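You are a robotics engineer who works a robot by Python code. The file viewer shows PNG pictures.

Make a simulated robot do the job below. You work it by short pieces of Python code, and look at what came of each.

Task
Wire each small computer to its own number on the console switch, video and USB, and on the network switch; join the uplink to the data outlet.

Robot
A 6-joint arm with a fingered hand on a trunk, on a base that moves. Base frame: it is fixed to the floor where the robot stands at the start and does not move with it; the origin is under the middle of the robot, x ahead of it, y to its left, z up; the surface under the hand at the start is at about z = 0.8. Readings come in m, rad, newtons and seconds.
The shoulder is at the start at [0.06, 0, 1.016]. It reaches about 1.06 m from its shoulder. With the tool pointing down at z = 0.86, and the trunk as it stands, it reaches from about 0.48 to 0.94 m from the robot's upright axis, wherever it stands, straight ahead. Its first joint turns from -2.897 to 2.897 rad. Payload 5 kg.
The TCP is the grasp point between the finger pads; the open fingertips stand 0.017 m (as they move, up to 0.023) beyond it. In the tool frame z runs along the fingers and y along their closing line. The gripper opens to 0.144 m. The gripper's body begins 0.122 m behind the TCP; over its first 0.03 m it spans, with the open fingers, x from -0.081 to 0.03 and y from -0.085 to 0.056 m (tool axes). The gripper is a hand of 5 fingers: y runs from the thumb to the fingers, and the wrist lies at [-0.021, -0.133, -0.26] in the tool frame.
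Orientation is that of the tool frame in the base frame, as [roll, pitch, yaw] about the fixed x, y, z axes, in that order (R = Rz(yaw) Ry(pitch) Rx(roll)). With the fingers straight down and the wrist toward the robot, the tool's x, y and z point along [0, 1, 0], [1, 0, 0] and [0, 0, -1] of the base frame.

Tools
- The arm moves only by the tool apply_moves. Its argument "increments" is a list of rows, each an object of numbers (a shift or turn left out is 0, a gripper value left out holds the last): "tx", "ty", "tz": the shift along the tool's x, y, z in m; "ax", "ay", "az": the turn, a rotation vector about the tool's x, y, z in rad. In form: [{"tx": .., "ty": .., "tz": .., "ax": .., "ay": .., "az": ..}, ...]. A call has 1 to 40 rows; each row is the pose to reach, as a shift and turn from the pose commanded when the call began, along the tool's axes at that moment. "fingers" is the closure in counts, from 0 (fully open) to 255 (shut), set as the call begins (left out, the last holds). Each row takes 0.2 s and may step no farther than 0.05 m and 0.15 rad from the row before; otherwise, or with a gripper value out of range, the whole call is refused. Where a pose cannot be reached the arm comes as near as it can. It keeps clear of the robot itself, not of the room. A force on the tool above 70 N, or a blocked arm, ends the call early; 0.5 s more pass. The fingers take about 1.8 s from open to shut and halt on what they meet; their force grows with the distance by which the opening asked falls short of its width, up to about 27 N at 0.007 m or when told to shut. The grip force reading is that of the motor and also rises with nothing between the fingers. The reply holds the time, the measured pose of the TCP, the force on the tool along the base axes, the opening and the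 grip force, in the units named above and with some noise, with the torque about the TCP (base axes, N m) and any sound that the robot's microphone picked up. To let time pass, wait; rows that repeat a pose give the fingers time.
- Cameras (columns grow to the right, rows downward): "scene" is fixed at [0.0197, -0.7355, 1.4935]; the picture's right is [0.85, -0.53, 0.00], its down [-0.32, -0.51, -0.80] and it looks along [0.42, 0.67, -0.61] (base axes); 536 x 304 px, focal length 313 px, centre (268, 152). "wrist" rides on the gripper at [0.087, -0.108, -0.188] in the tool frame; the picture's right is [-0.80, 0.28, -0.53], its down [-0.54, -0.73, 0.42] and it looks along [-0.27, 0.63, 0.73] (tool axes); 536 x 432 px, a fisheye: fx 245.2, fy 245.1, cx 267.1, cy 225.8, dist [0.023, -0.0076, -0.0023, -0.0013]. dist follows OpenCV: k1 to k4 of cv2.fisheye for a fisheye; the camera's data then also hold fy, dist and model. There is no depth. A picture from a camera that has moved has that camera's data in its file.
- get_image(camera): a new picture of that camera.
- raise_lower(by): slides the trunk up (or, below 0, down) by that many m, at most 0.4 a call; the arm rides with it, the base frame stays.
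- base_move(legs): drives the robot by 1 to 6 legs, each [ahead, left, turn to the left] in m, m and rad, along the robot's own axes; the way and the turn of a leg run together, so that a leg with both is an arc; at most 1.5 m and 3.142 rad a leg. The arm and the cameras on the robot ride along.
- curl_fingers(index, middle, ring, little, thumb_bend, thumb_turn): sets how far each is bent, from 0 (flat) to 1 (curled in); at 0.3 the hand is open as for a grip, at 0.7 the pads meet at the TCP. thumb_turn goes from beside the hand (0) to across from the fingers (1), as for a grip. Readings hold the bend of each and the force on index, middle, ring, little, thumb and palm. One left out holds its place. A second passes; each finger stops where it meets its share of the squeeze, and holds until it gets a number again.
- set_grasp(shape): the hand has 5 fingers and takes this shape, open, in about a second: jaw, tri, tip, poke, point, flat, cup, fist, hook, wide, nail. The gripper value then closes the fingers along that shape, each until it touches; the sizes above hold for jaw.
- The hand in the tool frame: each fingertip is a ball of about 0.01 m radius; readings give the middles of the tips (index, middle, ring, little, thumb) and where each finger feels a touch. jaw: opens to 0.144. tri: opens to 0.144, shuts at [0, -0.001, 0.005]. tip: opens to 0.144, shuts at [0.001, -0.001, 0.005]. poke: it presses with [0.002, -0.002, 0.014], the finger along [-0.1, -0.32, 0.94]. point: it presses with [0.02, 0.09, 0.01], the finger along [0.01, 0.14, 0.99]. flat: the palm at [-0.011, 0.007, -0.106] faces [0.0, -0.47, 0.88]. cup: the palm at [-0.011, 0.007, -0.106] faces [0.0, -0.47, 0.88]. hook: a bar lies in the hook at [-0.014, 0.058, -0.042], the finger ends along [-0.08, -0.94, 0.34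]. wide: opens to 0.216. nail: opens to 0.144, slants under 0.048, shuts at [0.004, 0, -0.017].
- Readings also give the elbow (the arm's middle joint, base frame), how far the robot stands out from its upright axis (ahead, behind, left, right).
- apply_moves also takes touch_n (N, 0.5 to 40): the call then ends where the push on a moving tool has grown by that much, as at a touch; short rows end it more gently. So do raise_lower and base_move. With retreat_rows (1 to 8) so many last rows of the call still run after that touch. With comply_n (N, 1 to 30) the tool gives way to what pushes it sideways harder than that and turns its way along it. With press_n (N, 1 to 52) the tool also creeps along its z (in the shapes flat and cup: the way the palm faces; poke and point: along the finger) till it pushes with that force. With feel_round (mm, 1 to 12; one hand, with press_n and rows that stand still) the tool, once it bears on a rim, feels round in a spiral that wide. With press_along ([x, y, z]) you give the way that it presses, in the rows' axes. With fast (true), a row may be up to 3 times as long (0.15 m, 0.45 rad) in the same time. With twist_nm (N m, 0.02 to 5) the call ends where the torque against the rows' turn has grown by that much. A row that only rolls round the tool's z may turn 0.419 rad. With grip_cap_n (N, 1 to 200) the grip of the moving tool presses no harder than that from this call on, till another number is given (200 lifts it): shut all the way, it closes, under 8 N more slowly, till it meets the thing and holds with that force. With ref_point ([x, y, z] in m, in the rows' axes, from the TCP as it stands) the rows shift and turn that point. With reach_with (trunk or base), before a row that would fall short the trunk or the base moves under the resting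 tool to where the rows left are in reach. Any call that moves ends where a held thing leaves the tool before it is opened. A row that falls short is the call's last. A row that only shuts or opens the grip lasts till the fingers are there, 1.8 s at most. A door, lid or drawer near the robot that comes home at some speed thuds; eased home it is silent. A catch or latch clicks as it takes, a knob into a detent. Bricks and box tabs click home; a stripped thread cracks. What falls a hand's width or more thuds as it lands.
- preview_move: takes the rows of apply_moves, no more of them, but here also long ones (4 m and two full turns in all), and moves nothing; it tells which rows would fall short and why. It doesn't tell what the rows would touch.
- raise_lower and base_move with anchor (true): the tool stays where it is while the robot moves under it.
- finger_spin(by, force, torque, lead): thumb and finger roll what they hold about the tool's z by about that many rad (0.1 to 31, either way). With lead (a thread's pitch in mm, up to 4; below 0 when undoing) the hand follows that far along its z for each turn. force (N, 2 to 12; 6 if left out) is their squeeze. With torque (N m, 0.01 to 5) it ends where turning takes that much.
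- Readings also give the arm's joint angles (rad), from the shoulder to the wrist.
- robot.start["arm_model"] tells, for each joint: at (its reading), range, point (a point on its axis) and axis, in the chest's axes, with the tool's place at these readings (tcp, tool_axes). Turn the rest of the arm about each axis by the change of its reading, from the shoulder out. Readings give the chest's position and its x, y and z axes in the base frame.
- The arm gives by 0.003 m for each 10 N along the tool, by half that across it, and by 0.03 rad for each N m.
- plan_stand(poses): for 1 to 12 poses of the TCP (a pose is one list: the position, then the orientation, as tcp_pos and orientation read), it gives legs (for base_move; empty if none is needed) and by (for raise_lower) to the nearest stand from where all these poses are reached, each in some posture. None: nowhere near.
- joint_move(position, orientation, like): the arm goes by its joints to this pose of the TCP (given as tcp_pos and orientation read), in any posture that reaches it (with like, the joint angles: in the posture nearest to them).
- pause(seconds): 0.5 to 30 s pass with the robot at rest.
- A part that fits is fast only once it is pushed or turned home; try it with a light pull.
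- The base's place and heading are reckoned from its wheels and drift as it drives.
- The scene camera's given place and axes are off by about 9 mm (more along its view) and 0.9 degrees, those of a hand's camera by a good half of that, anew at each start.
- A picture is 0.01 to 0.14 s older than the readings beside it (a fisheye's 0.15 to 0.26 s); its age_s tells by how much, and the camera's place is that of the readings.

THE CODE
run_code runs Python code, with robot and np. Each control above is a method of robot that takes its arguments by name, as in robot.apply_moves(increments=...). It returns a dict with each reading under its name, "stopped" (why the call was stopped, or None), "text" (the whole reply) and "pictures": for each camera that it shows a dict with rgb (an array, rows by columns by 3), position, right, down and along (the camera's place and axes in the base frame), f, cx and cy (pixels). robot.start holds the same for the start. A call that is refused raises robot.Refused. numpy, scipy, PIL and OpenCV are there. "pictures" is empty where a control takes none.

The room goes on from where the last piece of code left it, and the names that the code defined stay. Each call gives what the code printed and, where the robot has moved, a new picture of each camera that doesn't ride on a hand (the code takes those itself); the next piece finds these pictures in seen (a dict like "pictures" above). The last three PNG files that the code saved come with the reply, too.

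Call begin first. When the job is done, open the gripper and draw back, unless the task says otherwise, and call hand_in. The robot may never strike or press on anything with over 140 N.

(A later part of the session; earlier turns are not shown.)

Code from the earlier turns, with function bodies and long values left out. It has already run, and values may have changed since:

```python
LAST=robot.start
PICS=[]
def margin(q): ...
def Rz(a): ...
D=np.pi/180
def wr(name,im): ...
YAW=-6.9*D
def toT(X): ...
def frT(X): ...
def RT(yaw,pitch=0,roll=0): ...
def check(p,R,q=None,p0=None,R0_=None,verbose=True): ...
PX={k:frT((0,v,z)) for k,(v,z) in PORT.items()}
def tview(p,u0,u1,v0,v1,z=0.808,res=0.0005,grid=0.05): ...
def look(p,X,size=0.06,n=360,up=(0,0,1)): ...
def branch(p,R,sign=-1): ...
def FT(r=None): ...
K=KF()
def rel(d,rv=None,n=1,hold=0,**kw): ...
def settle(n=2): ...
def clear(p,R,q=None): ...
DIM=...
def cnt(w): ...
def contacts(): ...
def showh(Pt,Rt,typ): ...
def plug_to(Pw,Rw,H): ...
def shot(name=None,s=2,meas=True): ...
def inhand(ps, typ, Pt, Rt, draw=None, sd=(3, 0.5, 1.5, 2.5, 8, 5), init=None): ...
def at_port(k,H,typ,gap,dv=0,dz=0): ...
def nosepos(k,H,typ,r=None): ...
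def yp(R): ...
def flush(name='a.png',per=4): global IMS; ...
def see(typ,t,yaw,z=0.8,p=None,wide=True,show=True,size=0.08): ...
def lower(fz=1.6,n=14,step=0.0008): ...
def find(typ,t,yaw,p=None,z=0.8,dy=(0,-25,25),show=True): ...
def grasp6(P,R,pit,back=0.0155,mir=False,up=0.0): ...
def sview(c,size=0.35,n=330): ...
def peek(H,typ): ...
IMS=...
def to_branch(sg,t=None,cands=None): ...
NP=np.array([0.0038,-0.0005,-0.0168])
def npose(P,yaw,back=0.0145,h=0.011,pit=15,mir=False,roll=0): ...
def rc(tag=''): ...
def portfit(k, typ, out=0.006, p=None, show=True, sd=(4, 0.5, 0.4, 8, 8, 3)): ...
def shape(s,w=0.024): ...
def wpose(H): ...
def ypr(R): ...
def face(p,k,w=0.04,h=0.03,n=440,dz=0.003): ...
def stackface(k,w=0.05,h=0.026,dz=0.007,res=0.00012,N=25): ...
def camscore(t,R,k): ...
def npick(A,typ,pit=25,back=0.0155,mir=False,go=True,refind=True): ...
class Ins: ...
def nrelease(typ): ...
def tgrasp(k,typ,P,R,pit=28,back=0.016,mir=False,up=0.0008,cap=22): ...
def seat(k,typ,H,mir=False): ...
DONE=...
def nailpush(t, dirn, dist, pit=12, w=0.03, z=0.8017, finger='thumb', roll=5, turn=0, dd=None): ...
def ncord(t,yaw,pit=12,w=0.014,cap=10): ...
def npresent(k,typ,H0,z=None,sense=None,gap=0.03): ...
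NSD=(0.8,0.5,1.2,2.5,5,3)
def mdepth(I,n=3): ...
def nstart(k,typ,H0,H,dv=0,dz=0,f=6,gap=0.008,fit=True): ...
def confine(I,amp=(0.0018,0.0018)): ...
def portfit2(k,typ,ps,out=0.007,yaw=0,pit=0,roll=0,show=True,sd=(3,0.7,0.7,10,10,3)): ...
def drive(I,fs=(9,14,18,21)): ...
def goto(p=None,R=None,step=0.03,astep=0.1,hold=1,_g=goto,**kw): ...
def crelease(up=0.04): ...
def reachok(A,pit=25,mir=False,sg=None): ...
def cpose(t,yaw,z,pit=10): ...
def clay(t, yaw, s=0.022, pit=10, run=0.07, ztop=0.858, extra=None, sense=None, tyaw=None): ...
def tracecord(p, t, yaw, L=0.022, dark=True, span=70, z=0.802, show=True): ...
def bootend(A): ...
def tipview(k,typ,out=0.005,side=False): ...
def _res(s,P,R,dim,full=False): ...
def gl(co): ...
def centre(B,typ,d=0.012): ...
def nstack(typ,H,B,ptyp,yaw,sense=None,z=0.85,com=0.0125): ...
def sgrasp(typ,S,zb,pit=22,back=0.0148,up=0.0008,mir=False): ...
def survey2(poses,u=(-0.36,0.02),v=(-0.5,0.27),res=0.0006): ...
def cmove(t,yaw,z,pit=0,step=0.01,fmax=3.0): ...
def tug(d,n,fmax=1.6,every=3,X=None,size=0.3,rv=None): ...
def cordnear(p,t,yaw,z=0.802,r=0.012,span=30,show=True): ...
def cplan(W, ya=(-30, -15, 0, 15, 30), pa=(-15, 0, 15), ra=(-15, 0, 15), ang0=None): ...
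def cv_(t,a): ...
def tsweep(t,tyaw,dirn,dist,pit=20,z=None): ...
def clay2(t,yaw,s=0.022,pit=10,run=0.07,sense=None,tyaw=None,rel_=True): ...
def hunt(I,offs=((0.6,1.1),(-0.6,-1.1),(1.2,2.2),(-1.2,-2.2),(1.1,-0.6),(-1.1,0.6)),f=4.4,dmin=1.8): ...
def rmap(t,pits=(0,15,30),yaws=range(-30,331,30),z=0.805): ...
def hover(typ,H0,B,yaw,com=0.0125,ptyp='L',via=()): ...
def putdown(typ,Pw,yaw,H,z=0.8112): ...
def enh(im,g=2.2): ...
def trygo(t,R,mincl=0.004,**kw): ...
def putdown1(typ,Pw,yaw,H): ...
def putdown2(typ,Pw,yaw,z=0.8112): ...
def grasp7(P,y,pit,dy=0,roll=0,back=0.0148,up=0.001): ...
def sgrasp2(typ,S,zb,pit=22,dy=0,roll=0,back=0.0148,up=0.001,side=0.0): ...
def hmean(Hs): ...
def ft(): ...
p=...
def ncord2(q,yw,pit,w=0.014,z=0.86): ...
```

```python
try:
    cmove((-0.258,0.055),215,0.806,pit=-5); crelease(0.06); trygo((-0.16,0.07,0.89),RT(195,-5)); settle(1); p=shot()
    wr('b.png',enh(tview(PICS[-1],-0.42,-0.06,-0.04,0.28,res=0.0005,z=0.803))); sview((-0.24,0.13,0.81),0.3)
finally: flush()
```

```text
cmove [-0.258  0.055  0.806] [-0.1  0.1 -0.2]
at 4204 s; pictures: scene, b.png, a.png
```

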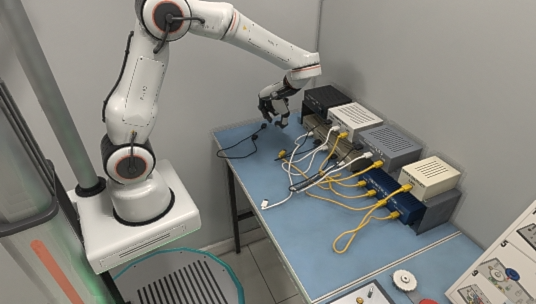

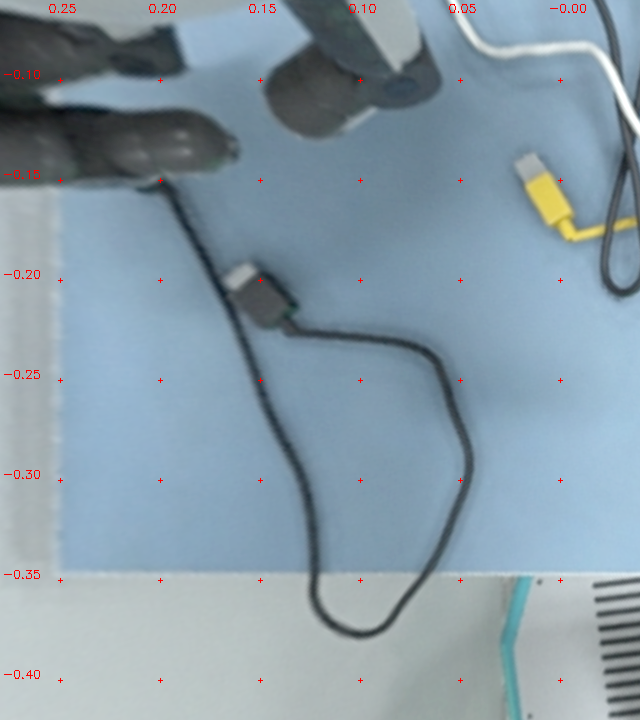

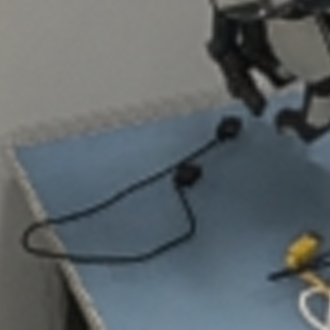

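```python
try:
    q,y=cordnear(p,(-0.228,0.103),85,r=0.006,span=12)
    ncord2(q,y+180,-18)
    for t,yw,z in (((-0.222,0.075),262,0.809),((-0.212,0.045),258,0.807),((-0.208,0.05),255,0.805)): cmove(t,yw,z,pit=-15)
    crelease(0.06); trygo((-0.15,0.06,0.89),RT(215,-8)); settle(1); p=shot()
    wr('b.png',enh(tview(PICS[-1],-0.42,-0.06,-0.04,0.28,res=0.0005,z=0.803))); sview((-0.24,0.13,0.81),0.3)
finally: flush()
```

```text
cord at [-0.2283  0.103 ] heading 85 score 83
[-0.09  0.57  0.    1.71 -2.17 -1.74  0.54] 0.69 {'table': np.float64(-0.018), 'dev': np.float64(0.055), 'wall': np.float64(0.102), 'back': np.float64(0.174)}
ball h 11.8 [-0.4  1.   2.9]
cmove [-0.222  0.075  0.809] [ 0.2 -0.1 -0.1]
cmove [-0.212  0.045  0.807] [-0.  -0.2 -0.1]
cmove [-0.208  0.05   0.805] [ 0.4 -0.   0.1]
at 4232 s; pictures: scene, b.png, a.png
```

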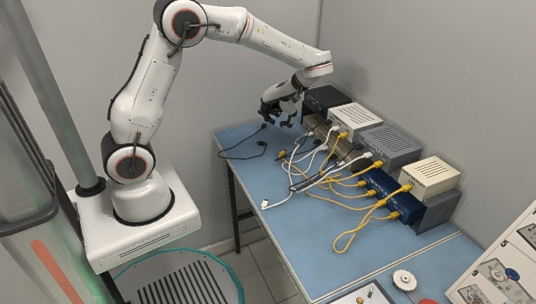

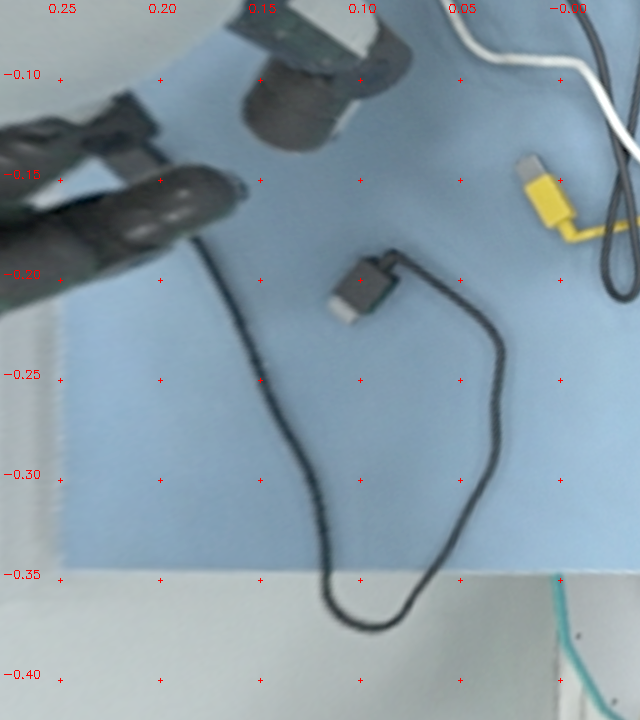

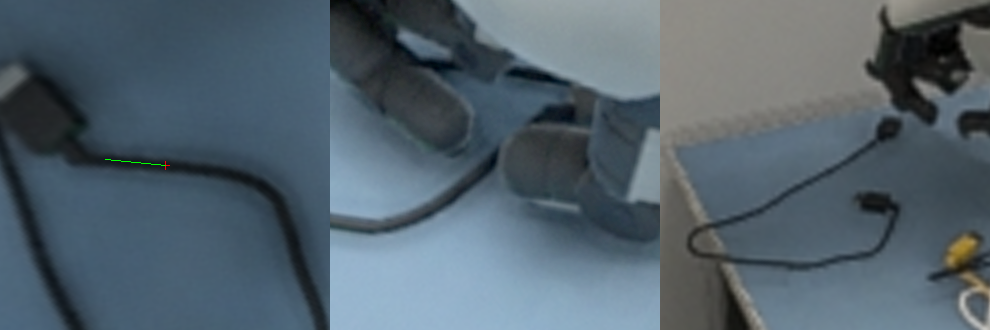

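```python
def npick2(A,typ,pit,mir,back=0.0145):
    g,Rp=npose(*A,back=back,pit=pit,mir=mir); w=DIM[typ][1]+0.010; qq=branch(g,Rp,np.sign(LAST['joint angles'][5])); cl=clear(g,Rp,qq); print(np.round(qq,2),round(margin(qq),2),cl); assert margin(qq)>0.05 and min(cl['wall'],cl['dev'])>0.003
    assert trygo(toT(g+[0,0,0.04]),Rp,fingers=cnt(w),grip_cap_n=5)
    return npick(A,typ,pit=pit,back=back,mir=mir)
try:
    A=find('V',(-0.21,0.105),140,p); B=find('L',(-0.149,0.008),30,p)
    for pit in (15,20,25,30):
        g,Rp=npose(*A,pit=pit,mir=True); qq=branch(g,Rp,-1); print(pit,np.round(qq,2),round(margin(qq),2),clear(g,Rp,qq))
finally: flush()
```

```text
find V [-0.2111  0.1028  0.8047] yaw 137.1 [0.09]
find L [-0.1512  0.0085  0.8056] yaw 29.9 [0.14]
15 [-0.28  0.71  0.    1.48 -2.53 -2.01  0.18] 0.34 {'table': np.float64(-0.018), 'dev': np.float64(0.006), 'wall': np.float64(0.041), 'back': np.float64(0.139)}
20 [-0.25  0.74  0.    1.44 -2.45 -2.07  0.14] 0.41 {'table': np.float64(-0.017), 'dev': np.float64(-0.003), 'wall': np.float64(0.055), 'back': np.float64(0.13)}
25 [-0.22  0.77  0.    1.4  -2.37 -2.15  0.12] 0.49 {'table': np.float64(-0.016), 'dev': np.float64(-0.011), 'wall': np.float64(0.069), 'back': np.float64(0.117)}
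30 [-0.2   0.8   0.    1.36 -2.28 -2.23  0.1 ] 0.58 {'table': np.float64(-0.015), 'dev': np.float64(-0.018), 'wall': np.float64(0.082), 'back': np.float64(0.104)}
at 4232 s; pictures: a.png
```

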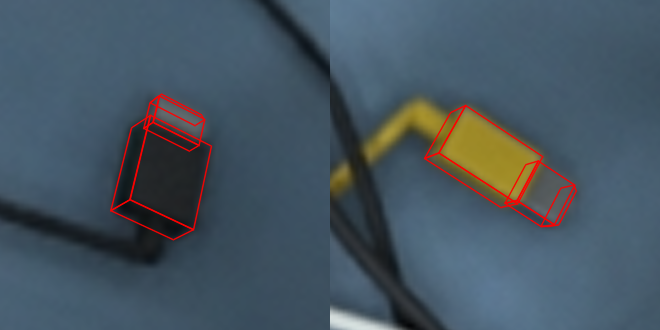

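```python
def carry(t,yw,H,mincl=0.003,step=0.012):
    g,Rp=plug_to(frT(t),Rz(YAW+yw*D),H); q,m,j,e,cl=check(g,Rp,verbose=False); assert m>0.04 and j<0.4 and min(cl['dev'],cl['wall'])>mincl,(q,m,j,cl)
    goto(g,Rp,step=step,astep=0.07)
    if contacts() is None: raise RuntimeError('lost')
try:
    trygo((-0.23,0.08,0.88),RT(265,-10))
    H0=npick2(A,'V',10,True); rel((0,0,0.02),n=3,hold=1); rc('up')
    carry((-0.2,0.085,0.83),90,H0); carry((-0.18,0.055,0.83),45,H0); sview((-0.24,0.08,0.81),0.3)
    Pw,yaw,H=hover('V',H0,B,30,com=0.012,via=[(0.012,0.008,0.016)]); sview((-0.24,0.08,0.81),0.3)
finally: flush()
```

```text
[-0.32  0.68  0.    1.52 -2.6  -1.95  0.23] 0.26 {'table': np.float64(-0.019), 'dev': np.float64(0.016), 'wall': np.float64(0.026), 'back': np.float64(0.149)}
find V [-0.2123  0.1022  0.8047] yaw 140.5 [0.18]
ball h 11.5
down w 0.0304 ff 2.2 0.1 F [-0.1 -0.7  2.5] None [[2.3, 25.0, -16.6], [3.7, -27.1, -18.2]]
shut w 0.0138 ff 17.6 16.9 F [-0.5  0.5  2.8] [[-3.0, -7.3, 3.3], [-2.0, 8.9, 4.9]] [[5.3, 16.4, -15.3], [4.1, -19.5, -17.6]]
  nose [-15.9  -0.3  -6.2] roll 179.9 yaw -2.5 pitch 170.0 contacts in plug [[-11.9, 10.3, 5.1], [-13.0, -9.6, 5.7]]
up w 0.0139 ff 8.0 7.7 F [-0.7 -0.4  0.2] [[-0.1, -6.4, 1.5], [-0.3, 8.8, 3.4]] [[3.8, 15.9, -16.2], [3.8, -20.1, -18.3]]
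 w 0.0118 ff 9.1 8.5 F [0.  0.1 0.1] [[-1.5, -7.3, 2.7], [-0.5, 9.1, 3.6]] [[4.5, 16.4, -15.2], [3.4, -19.0, -16.5]]
  nose [-15.8   0.3  -5.3] roll 179.8 yaw -3.1 pitch 169.8 contacts in plug [[-10.8, 9.9, 3.8], [-11.8, -9.1, 4.1]]
at 4264 s; pictures: scene, a.png
```

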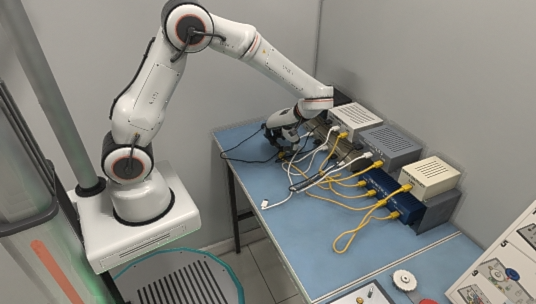

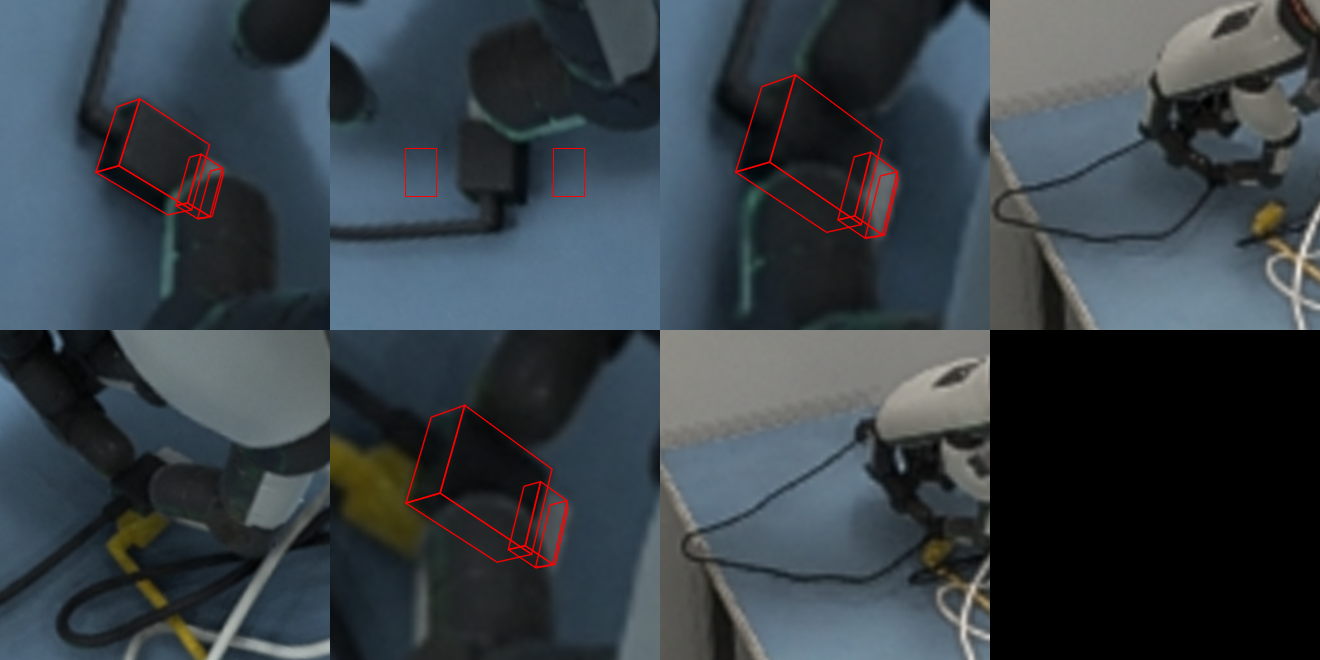

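```python
try:
    putdown1('V',Pw,yaw,H)
    rel((0,0,0),hold=4,fingers=cnt(0.0275)); p=shot(); S=find('V',toT(Pw)[:2],yaw,p,z=0.8112); print(toT(Pw))
finally: flush()
```

```text
stack z -0.5 [ 0.6 -0.4  1.8]
 w 0.024 ff 0.0 0.1 F [0.1 0.2 0.2] None [[2.1, 22.9, -16.6], [3.4, -23.0, -17.9]]
find V [-0.1455  0.0073  0.8159] yaw 16.1 [0.05]
[-0.1512  0.0085  0.8159]
at 4274 s; pictures: scene, a.png
```

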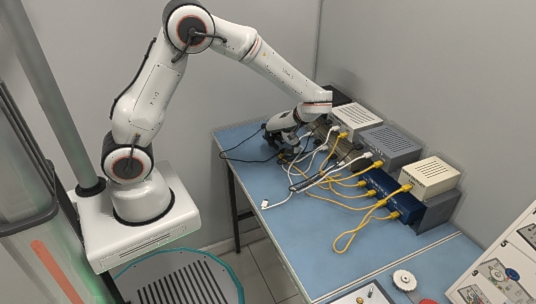

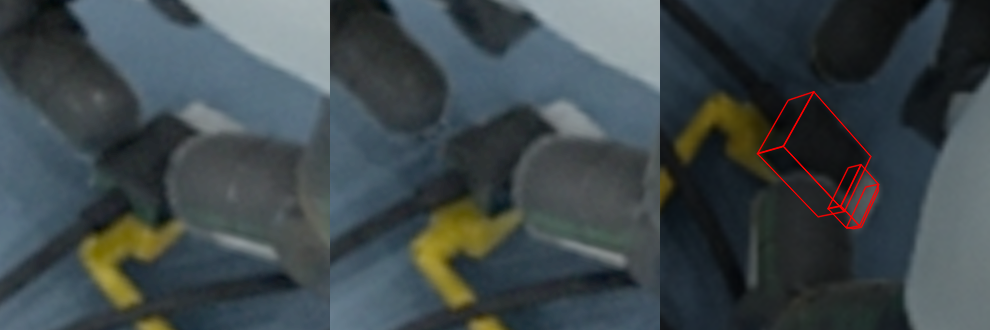

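```python
try:
    rel((0,0,0),hold=5,fingers=cnt(0.032)); p=shot(); S=find('V',toT(S[0])[:2],S[1],p,z=0.8112)
    rel((0,0,0),hold=8); p=shot(); S2=find('V',toT(S[0])[:2],S[1],p,z=0.8112)
finally: flush()
```

```text
find V [-0.1455  0.0075  0.8159] yaw 16.1 [0.04]
find V [-0.1455  0.0076  0.8159] yaw 16.0 [0.05]
at 4279 s; pictures: scene, a.png
```

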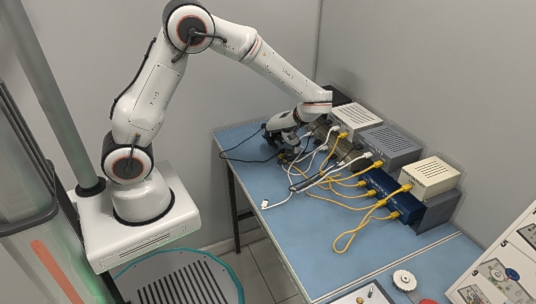

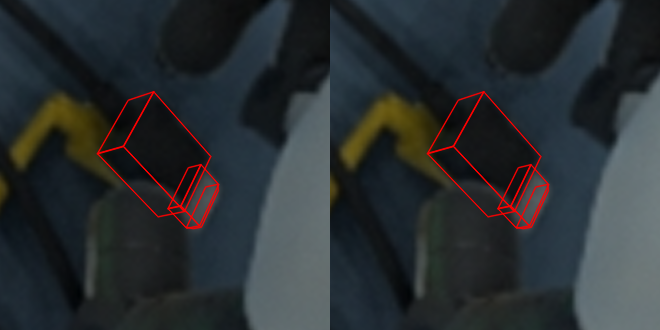

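```python
try:
    rel((0,0,0.04),n=5); rel((0,0.03,0.025),n=3,hold=1); shape('tip',DIM['V'][1]+0.011)
    g,Rp=grasp6(S[0],Rz(YAW+S[1]*D),40,back=0.0148,up=0.002,mir=True); q,m,j,e,cl=check(g+[0,0,0.035],Rp); assert m>0.05 and j<0.4
    goto(g+[0,0,0.035],Rp,step=0.012,astep=0.07); settle(1); p=shot(); S=find('V',toT(S[0])[:2],S[1],p,z=0.8112); IMS.append(enh(look(p,S[0],0.12,330)))
finally: flush()
```

```text
q [ 0.35  0.15  0.    2.29 -1.6  -1.13  0.23] margin 0.28 jump 0.09 err 0.0000 {'table': 0.044, 'dev': 0.107, 'wall': 0.167, 'back': 0.207}
find V [-0.1457  0.0064  0.8159] yaw 16.4 [0.16]
at 4290 s; pictures: scene, a.png
```

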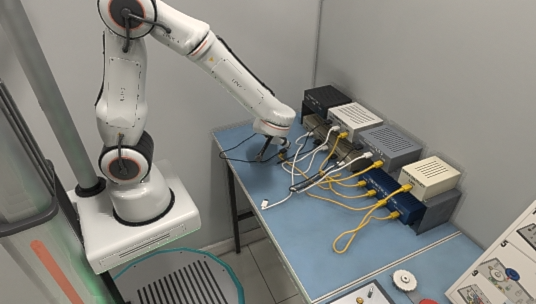

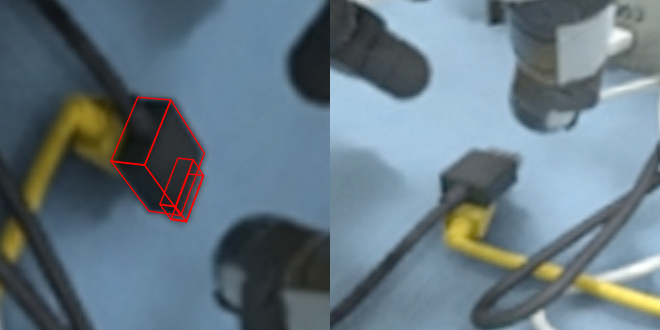

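```python
try:
    P=frT((-0.1455,0.0068,0.81585)); y=16.3
    g,Rp=grasp6(P,Rz(YAW+y*D),40,back=0.0150,up=0.0018,mir=True); goto(g+[0,0,0.012],Rp,step=0.008); settle(1)
    P2,y2=see('V',toT(P)[:2],y,z=0.8112,wide=False); n=Rz(YAW+y*D)[:,1]; P=P+n*(n@(P2-P))*0.5; print(toT(P))
    H0=tgrasp(None,'V',P,Rz(YAW+y*D),pit=40,back=0.0150,up=0.0018,mir=True,cap=8); assert contacts() is not None
    shot(); H1=inhand([PICS[-1]],'V',*H0,IMS,sd=NSD); showh(*H1,'V')
    rel((0,0,0.012),n=3); rel((0,0,0),hold=4,fingers=255,grip_cap_n=21); rc('firm')
    shot(); H=inhand([PICS[-1]],'V',*H0,IMS,sd=NSD); showh(*H,'V')
finally: flush()
```

```text
see V [-0.1451  0.0068  0.8159] yaw 16.8 [0.16]
[-0.1455  0.0067  0.8158]
tgrasp w 0.0173 ff 6.9 7.0 F [ 0.1 -0.4 -0.1] [[0.5, -8.0, -0.9], [-1.1, 8.7, -0.1]] [[1.4, 15.9, 6.0], [0.5, -20.9, 3.5]]
  nose [-16.6  -1.   20.9] roll 180.0 yaw -0.0 pitch 140.0 contacts in plug [[-15.8, 8.9, 0.3], [-15.0, -11.2, 3.1]]
  nose [-17.   -1.8  20.2] roll 179.8 yaw -0.2 pitch 140.0 contacts in plug [[-14.8, 9.6, 0.1], [-15.0, -10.1, 2.1]]
firm w 0.0157 ff 20.2 20.2 F [-0.  -0.1 -0.1] [[-0.7, -6.4, -0.3], [0.1, 7.6, 1.8]] [[2.4, 15.6, 5.5], [-0.1, -18.1, 3.4]]
  nose [-17.3  -0.1  20.3] roll 178.5 yaw -2.1 pitch 139.6 contacts in plug [[-15.1, 9.5, -0.1], [-15.2, -10.3, 0.7]]
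at 4303 s; pictures: scene, a.png
```

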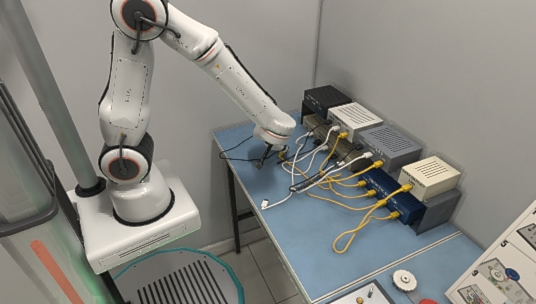

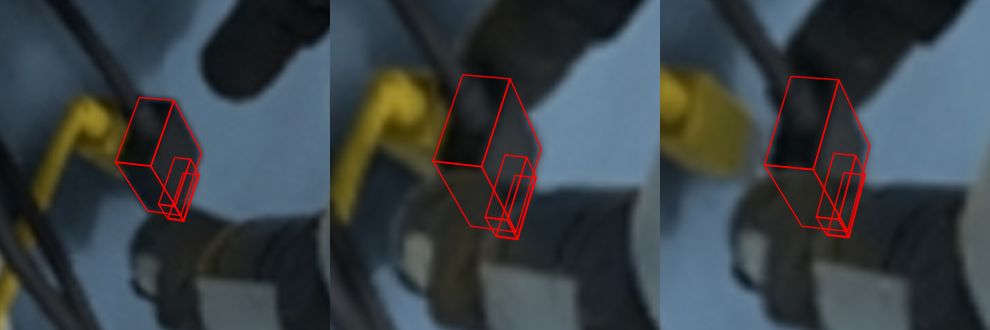

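```python
try:
    rel((0,0.01,0.012),n=2)
    carry((-0.11,0.09,0.84),5,H); carry((-0.06,0.10,0.83),0,H); 
    g,Rp=at_port('KV1',H,'V',0.02,0,0.002); goto(g,Rp,step=0.006,touch_n=3); settle(1); rc(); p=shot('c.png'); H2=inhand([PICS[-1]],'V',*H0,IMS,sd=NSD); showh(*H2,'V')
    IMS.append(enh(look(p,PX['KV1']+Rz(YAW)@[-0.02,-0.02,0],0.1,330))); print(np.round(LAST['joint angles'],2))
finally: flush()
```

```text
w 0.0154 ff 19.5 19.5 F [-0.3 -0.6  0.3] [[0.4, -6.8, -0.2], [1.1, 7.3, -1.1]] [[2.4, 15.6, 5.5], [0.7, -18.9, 4.8]]
  nose [-17.   -0.8  20.4] roll 179.8 yaw -0.2 pitch 140.2 contacts in plug [[-15.4, 9.7, -0.4], [-15.6, -9.8, 1.0]]
[ 0.02  0.36  0.    2.11 -1.19 -0.67  0.08]
at 4311 s; pictures: scene, c.png, a.png
```

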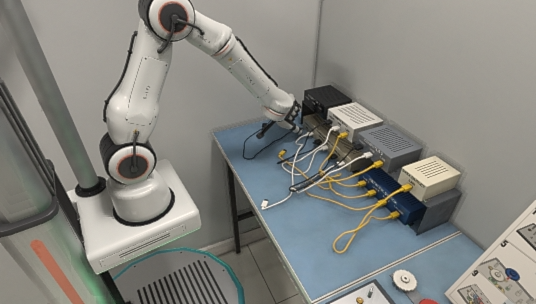

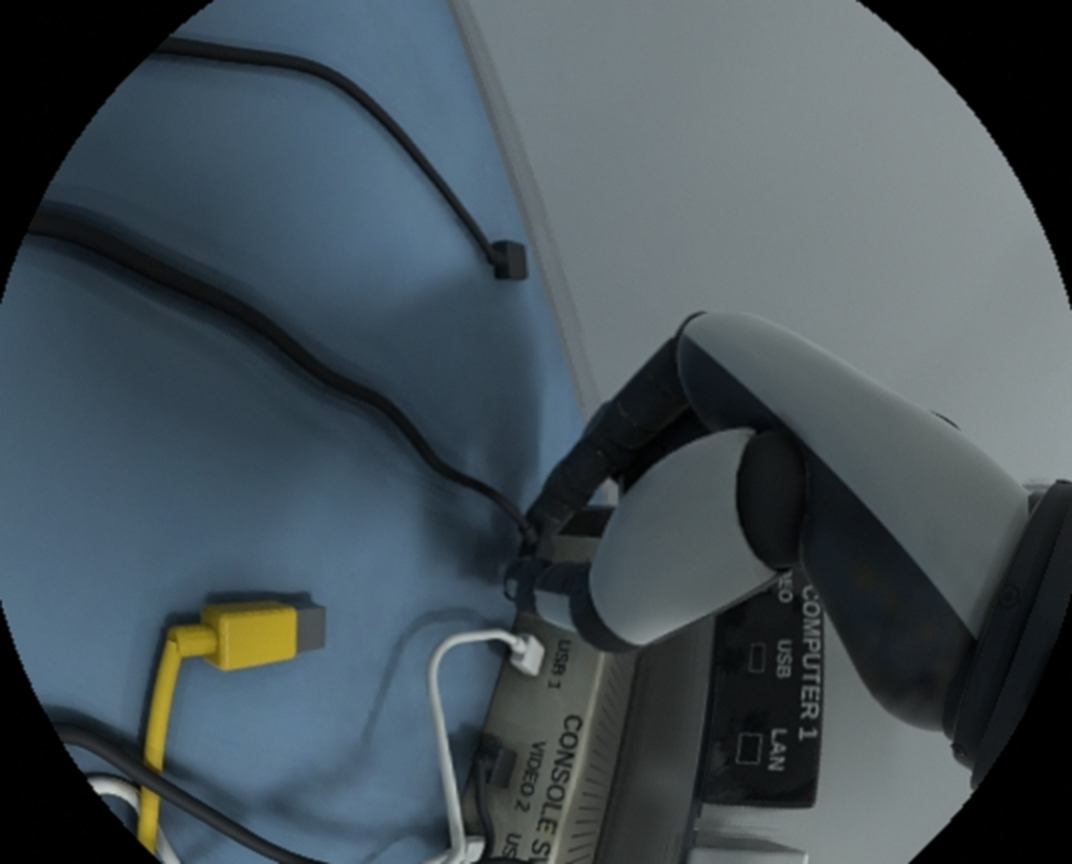

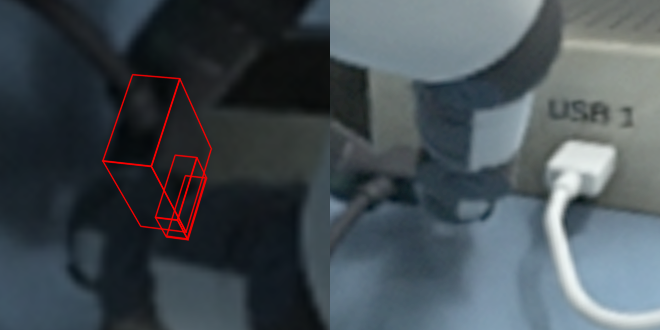

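```python
try:
    portfit('KU1','U',out=0.0002,p=p,sd=(0.2,3,3,1,1,1))
    H=hmean([H,H2,H1]); showh(*H,'V')
    I=nstart('KV1','V',H0,H,gap=0.004,fit=False); print('depth',I.depth())
finally: flush()
```

```text
portfit KU1 gap 0.2 [-0.4 -0.1] ypr [ 2.1 -1.3  0.4] [np.float64(0.241)]
  nose [-17.1  -0.9  20.3] roll 179.4 yaw -0.8 pitch 139.9 contacts in plug [[-15.3, 10.1, -0.5], [-15.7, -9.4, 0.7]]
 x [-0.5  0.   0. ] a [0. 0. 0.] F [-0.4 -0.3  0.6] d -0.7 ff 19.4 19.6
 x [0.7 0.  0. ] a [0. 0. 0.] F [-1.3  0.6 -0. ] d 0.1 ff 19.9 19.5
 x [1.9 0.2 0. ] a [0. 0. 0.] F [-2.5  0.4 -0.3] d 0.8 ff 19.8 19.5
 x [3.1 0.2 0. ] a [0. 0. 0.] F [-3.9  0.6 -0.1] d 1.3 ff 19.7 19.5
 x [4.  0.2 0. ] a [0. 0. 0.] F [-5.1  1.   0.4] d 1.8 ff 20.0 19.1
 x [4.5 0.5 0. ] a [0. 0. 0.] F [-5.2  0.  -0.4] d 2.1 ff 19.5 19.8
 x [4.8 0.5 0. ] a [0. 0. 0.] F [-5.2 -0.2  0.3] d 2.5 ff 19.3 19.8
 x [5.2 0.5 0. ] a [0. 0. 0.] F [-6.3 -0.   0.3] d 2.3 ff 19.7 20.0
nose [3.8 1.2 0.3]
 w 0.0154 ff 19.7 20.0 F [-6.3  0.1  0. ] [[-0.2, -5.9, -0.6], [-0.2, 8.7, 0.4]] [[2.2, 14.8, 5.9], [2.1, -19.1, 3.9]]
depth 2.3302098076042768
at 4321 s; pictures: scene, a.png
```

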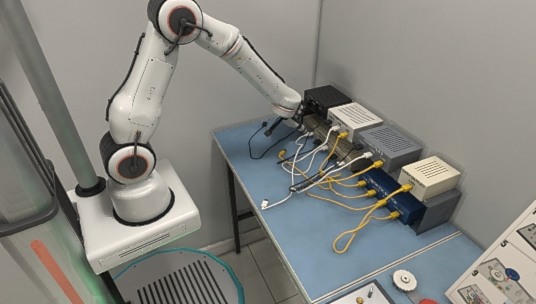

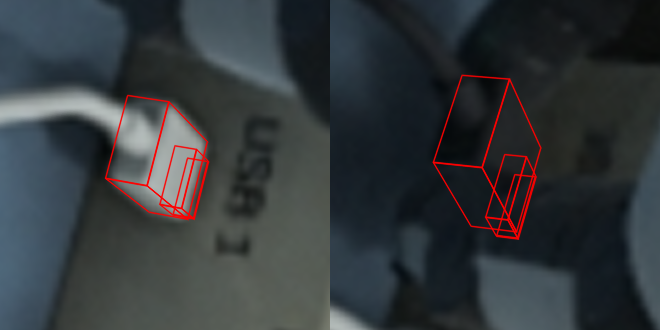

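```python
try:
    c=confine(I,amp=(0.0016,0.0016)); print(c)
    I.press(9,step=0.0012); print(np.round(nosepos('KV1',I.H,'V'),1),LAST['finger forces'])
    if I.depth()>3.0 and c[0]>1.5:
        I.press(12.5,step=0.0012); print(np.round(nosepos('KV1',I.H,'V'),1),LAST['finger forces']); peek(I.H,'V')
finally: flush()
```

```text
probe x [5.2 2.1 0. ] a [0. 0. 0.] F [-6.6 -1.1 -0.3] d 2.2 ff 19.7 21.1
probe x [ 5.2 -1.1  0. ] a [0. 0. 0.] F [-6.4  2.1  0.5] d 2.3 ff 21.0 19.6
probe x [5.2 1.  1.6] a [0. 0. 0.] F [-5.3 -1.  -0.4] d 2.8 ff 19.4 20.7
probe x [ 5.2  1.  -1.6] a [0. 0. 0.] F [-5.3 -1.   1.4] d 2.8 ff 19.7 20.8
[np.float64(3.1222770632219996), np.float64(1.8699999999999999)]
 x [6.4 0.7 0.9] a [0. 0. 0.] F [-6.5 -0.2 -0.1] d 3.5 ff 20.0 20.6
 x [7.5 0.7 0.9] a [0. 0. 0.] F [-8.5  0.1 -0.5] d 3.7 ff 20.4 20.4
[4.1 0.8 0.5] [20.4, 0.0, 0.1, 0.0, 20.4, 0.1]
 x [8.7 0.7 0.9] a [0. 0. 0.] F [-10.5  -0.1   0.1] d 4.0 ff 20.4 21.0
 x [9.6 0.7 0.9] a [0. 0. 0.] F [-10.4  -0.   -0.2] d 4.9 ff 20.3 20.9
 x [10.6  0.7  0.9] a [0. 0. 0.] F [-11.9  -0.6   0.3] d 5.2 ff 20.3 21.6
[4.9 0.7 0.5] [20.3, 0.1, 0.0, 0.0, 21.6, 0.1]
at 4330 s; pictures: scene, a.png
```

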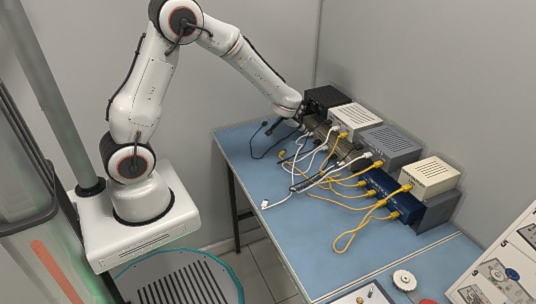

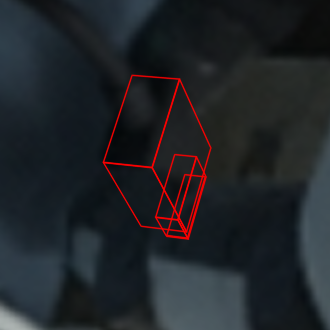

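```python
try:
    if I.snap or drive(I,fs=(15,18)):
        print(LAST['finger forces']); seat('KV1','V',I.H); DONE.append('KV1')
        rel((-0.04,0,0.02),n=3); settle(1); p=shot(); portfit('KV1','V',out=0.0005,p=p,sd=(3,0.5,0.4,2,2,2))
        trygo((-0.13,0.09,0.90),RT(190,-12)); settle(1); p=shot('c.png'); portfit('KV1','V',out=0.0005,p=p,sd=(3,0.5,0.4,2,2,2))
        wr('b.png',enh(tview(PICS[-1],-0.40,0.03,-0.1,0.28,res=0.0005,z=0.803)))
finally: flush()
```

```text
HEARD ['heard: snap']
drive [10.3  1.2 -0.4] x [13.7  0.5  1.1] a [0. 0. 0.] F [-11.1   0.6   0. ] d 8.6 ff 20.7 20.7
[20.7, 0.0, 0.0, 0.6, 20.7, 0.0]
home [10.6  1.3 -0.4] [-14.2  -0.2  -1.1] []
pull [9.2 1.3 0.5] [ 2.8 -0.9 -0.2]
portfit KV1 gap 1.9 [-0.1 -0. ] ypr [ 1.  -2.2 -0.1] [np.float64(0.061)]
portfit KV1 gap 0.9 [-0.1 -0. ] ypr [ 0.5 -0.5 -0.1] [np.float64(0.052)]
portfit KV1 gap 0.5 [0. 0.] ypr [-0.  0. -0.] [np.float64(0.032)]
at 4349 s; pictures: scene, c.png, b.png, a.png
```

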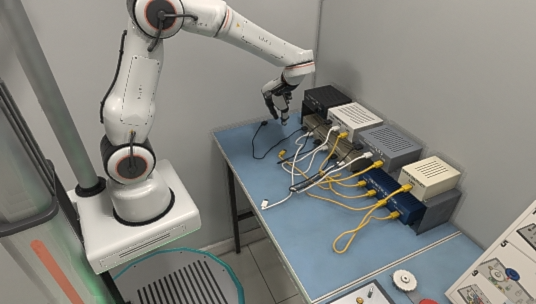

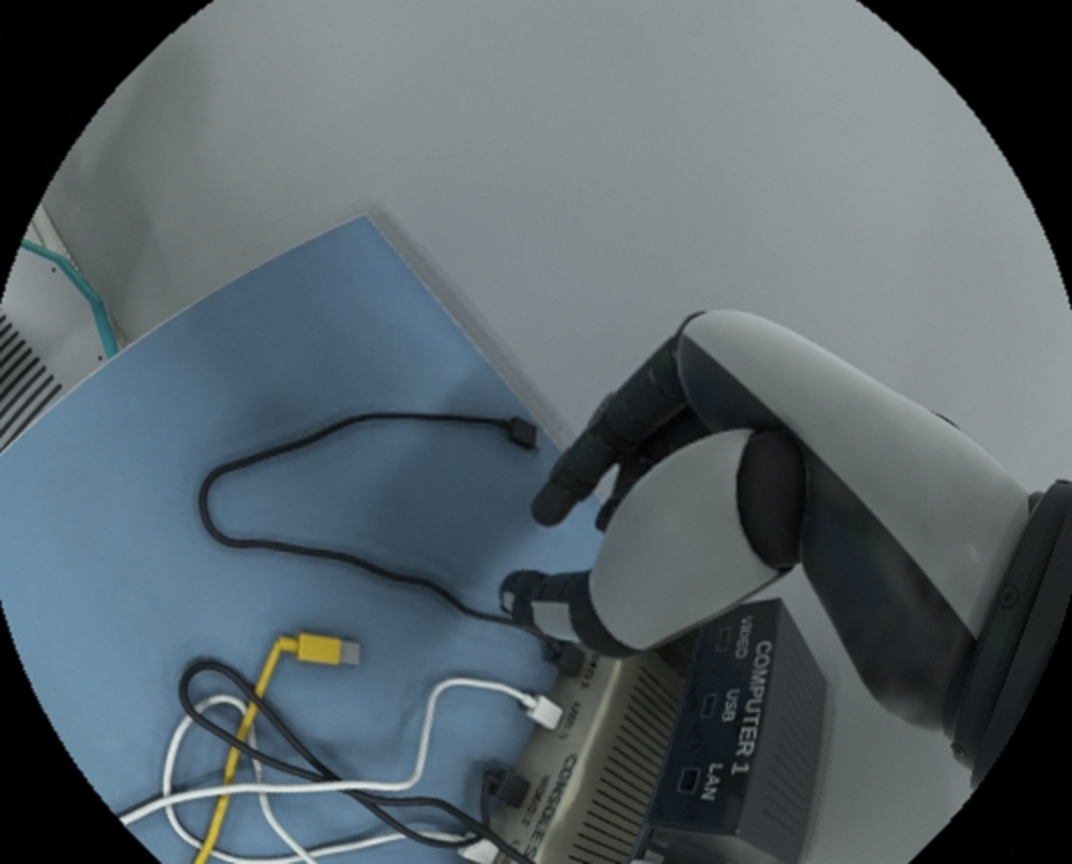

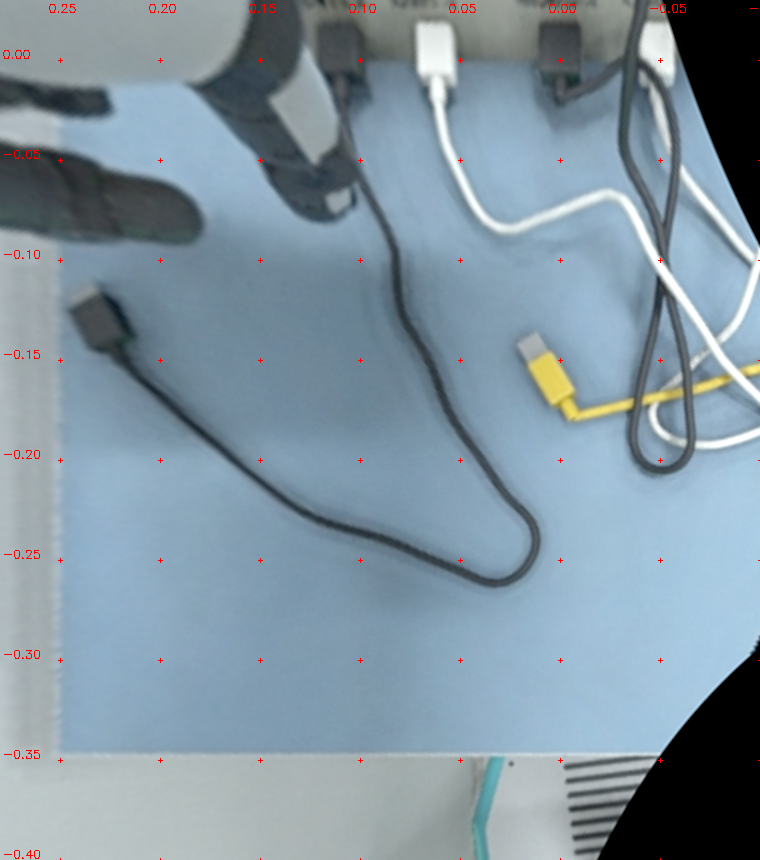

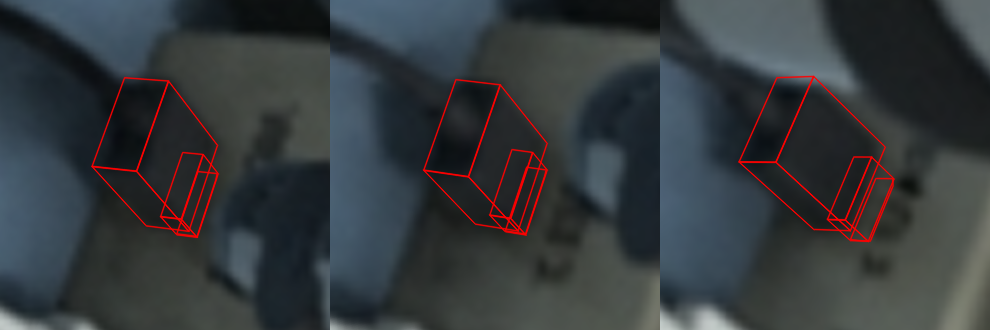

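```python
try:
    shape('nail',0.014); settle(1); p=shot()
    q,y=cordnear(p,(-0.186,0.181),220,r=0.007,span=12)
    ncord2(q,y,-15)
    for t,yw,z in (((-0.19,0.155),228,0.808),((-0.19,0.125),238,0.807),((-0.185,0.095),245,0.807),((-0.18,0.10),240,0.805)): cmove(t,yw,z,pit=-15)
    crelease(0.06); trygo((-0.12,0.05,0.90),RT(205,-10)); settle(1); p=shot()
    wr('b.png',enh(tview(PICS[-1],-0.40,0.03,-0.08,0.28,res=0.0005,z=0.803))); sview((-0.2,0.13,0.81),0.3)
finally: flush()
```

```text
cord at [-0.186  0.181] heading 232 score 95
[-0.14  0.57  0.    1.71 -2.03 -1.43  0.87] 0.84 {'table': np.float64(-0.018), 'dev': np.float64(0.062), 'wall': np.float64(0.011), 'back': np.float64(0.18)}
ball h 12.5 [-0.8 -0.2  6.1]
cmove [-0.19   0.156  0.808] [ 0.1 -0.7 -0. ]
cmove [-0.19   0.125  0.807] [-0.4 -0.6  0.2]
cmove [-0.185  0.095  0.807] [0.2 0.2 0. ]
cmove [-0.18   0.1    0.805] [-0.   0.4  0.4]
at 4385 s; pictures: scene, b.png, a.png
```

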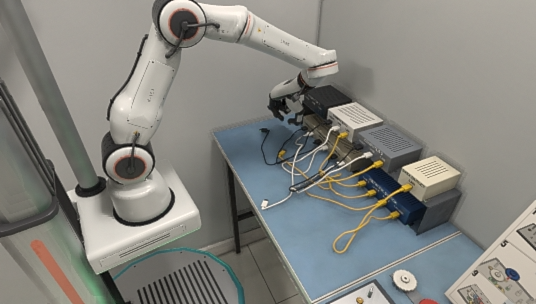

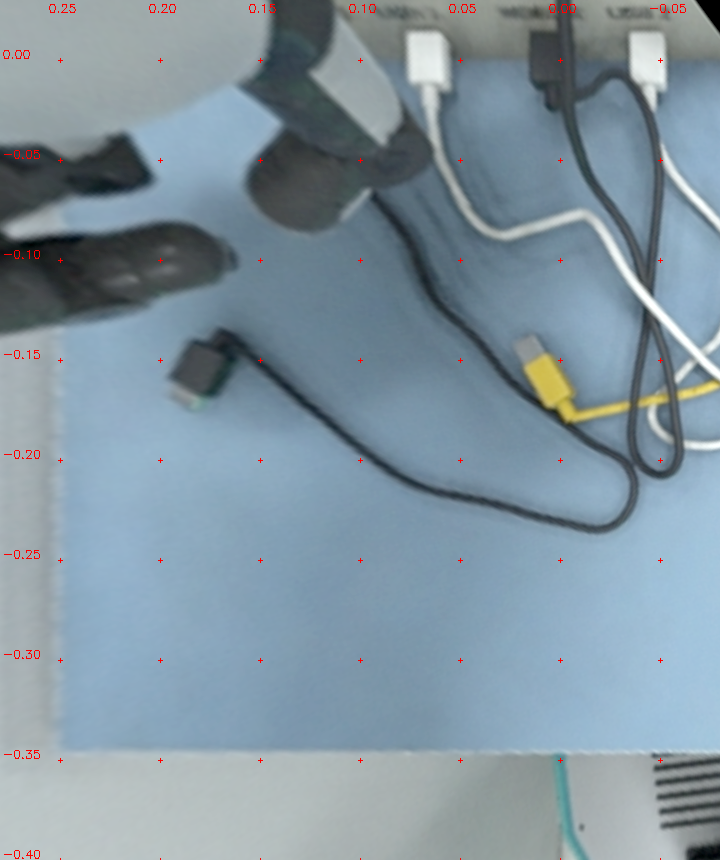

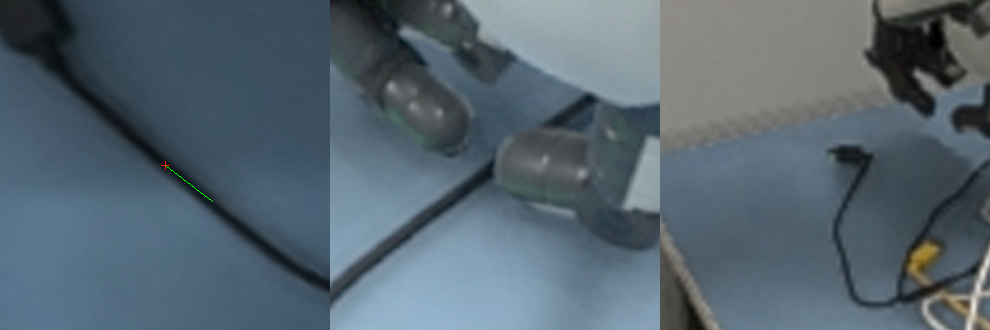

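```python
try:
    q,y=cordnear(p,(-0.214,0.07),250,r=0.007,span=16)
    ncord2(q,y,-12)
    for t,yw,z in (((-0.25,0.07),250,0.809),((-0.29,0.072),248,0.809),((-0.325,0.075),245,0.809),((-0.345,0.08),245,0.809)): 
        if not cmove(t,yw,z,pit=-8,fmax=2.0): break
    sview((-0.24,0.08,0.81),0.35)
    cmove((-0.325,0.078),245,0.805,pit=-8)
    crelease(0.06); trygo((-0.16,0.05,0.90),RT(205,-10)); settle(1); p=shot()
    wr('b.png',enh(tview(PICS[-1],-0.40,0.03,-0.1,0.28,res=0.0005,z=0.803))); sview((-0.24,0.08,0.81),0.35)
finally: flush()
```

```text
cord at [-0.2134  0.0697] heading 246 score 94
[-0.    0.54  0.    1.76 -2.17 -1.63  0.74] 0.69 {'table': np.float64(-0.019), 'dev': np.float64(0.061), 'wall': np.float64(0.12), 'back': np.float64(0.177)}
ball h 12.8 [-0.5  0.7  2.3]
cmove [-0.25  0.07  0.81] [ 0.4 -0.3 -0. ]
cmove [-0.291  0.072  0.808] [ 0.2  0.3 -0.2]
cmove [-0.325  0.075  0.809] [ 0.   0.2 -0.3]
cmove [-0.345  0.08   0.808] [ 0.2  0.2 -0.3]
cmove [-0.325  0.078  0.805] [0.6 0.2 0.1]
at 4416 s; pictures: scene, b.png, a.png
```

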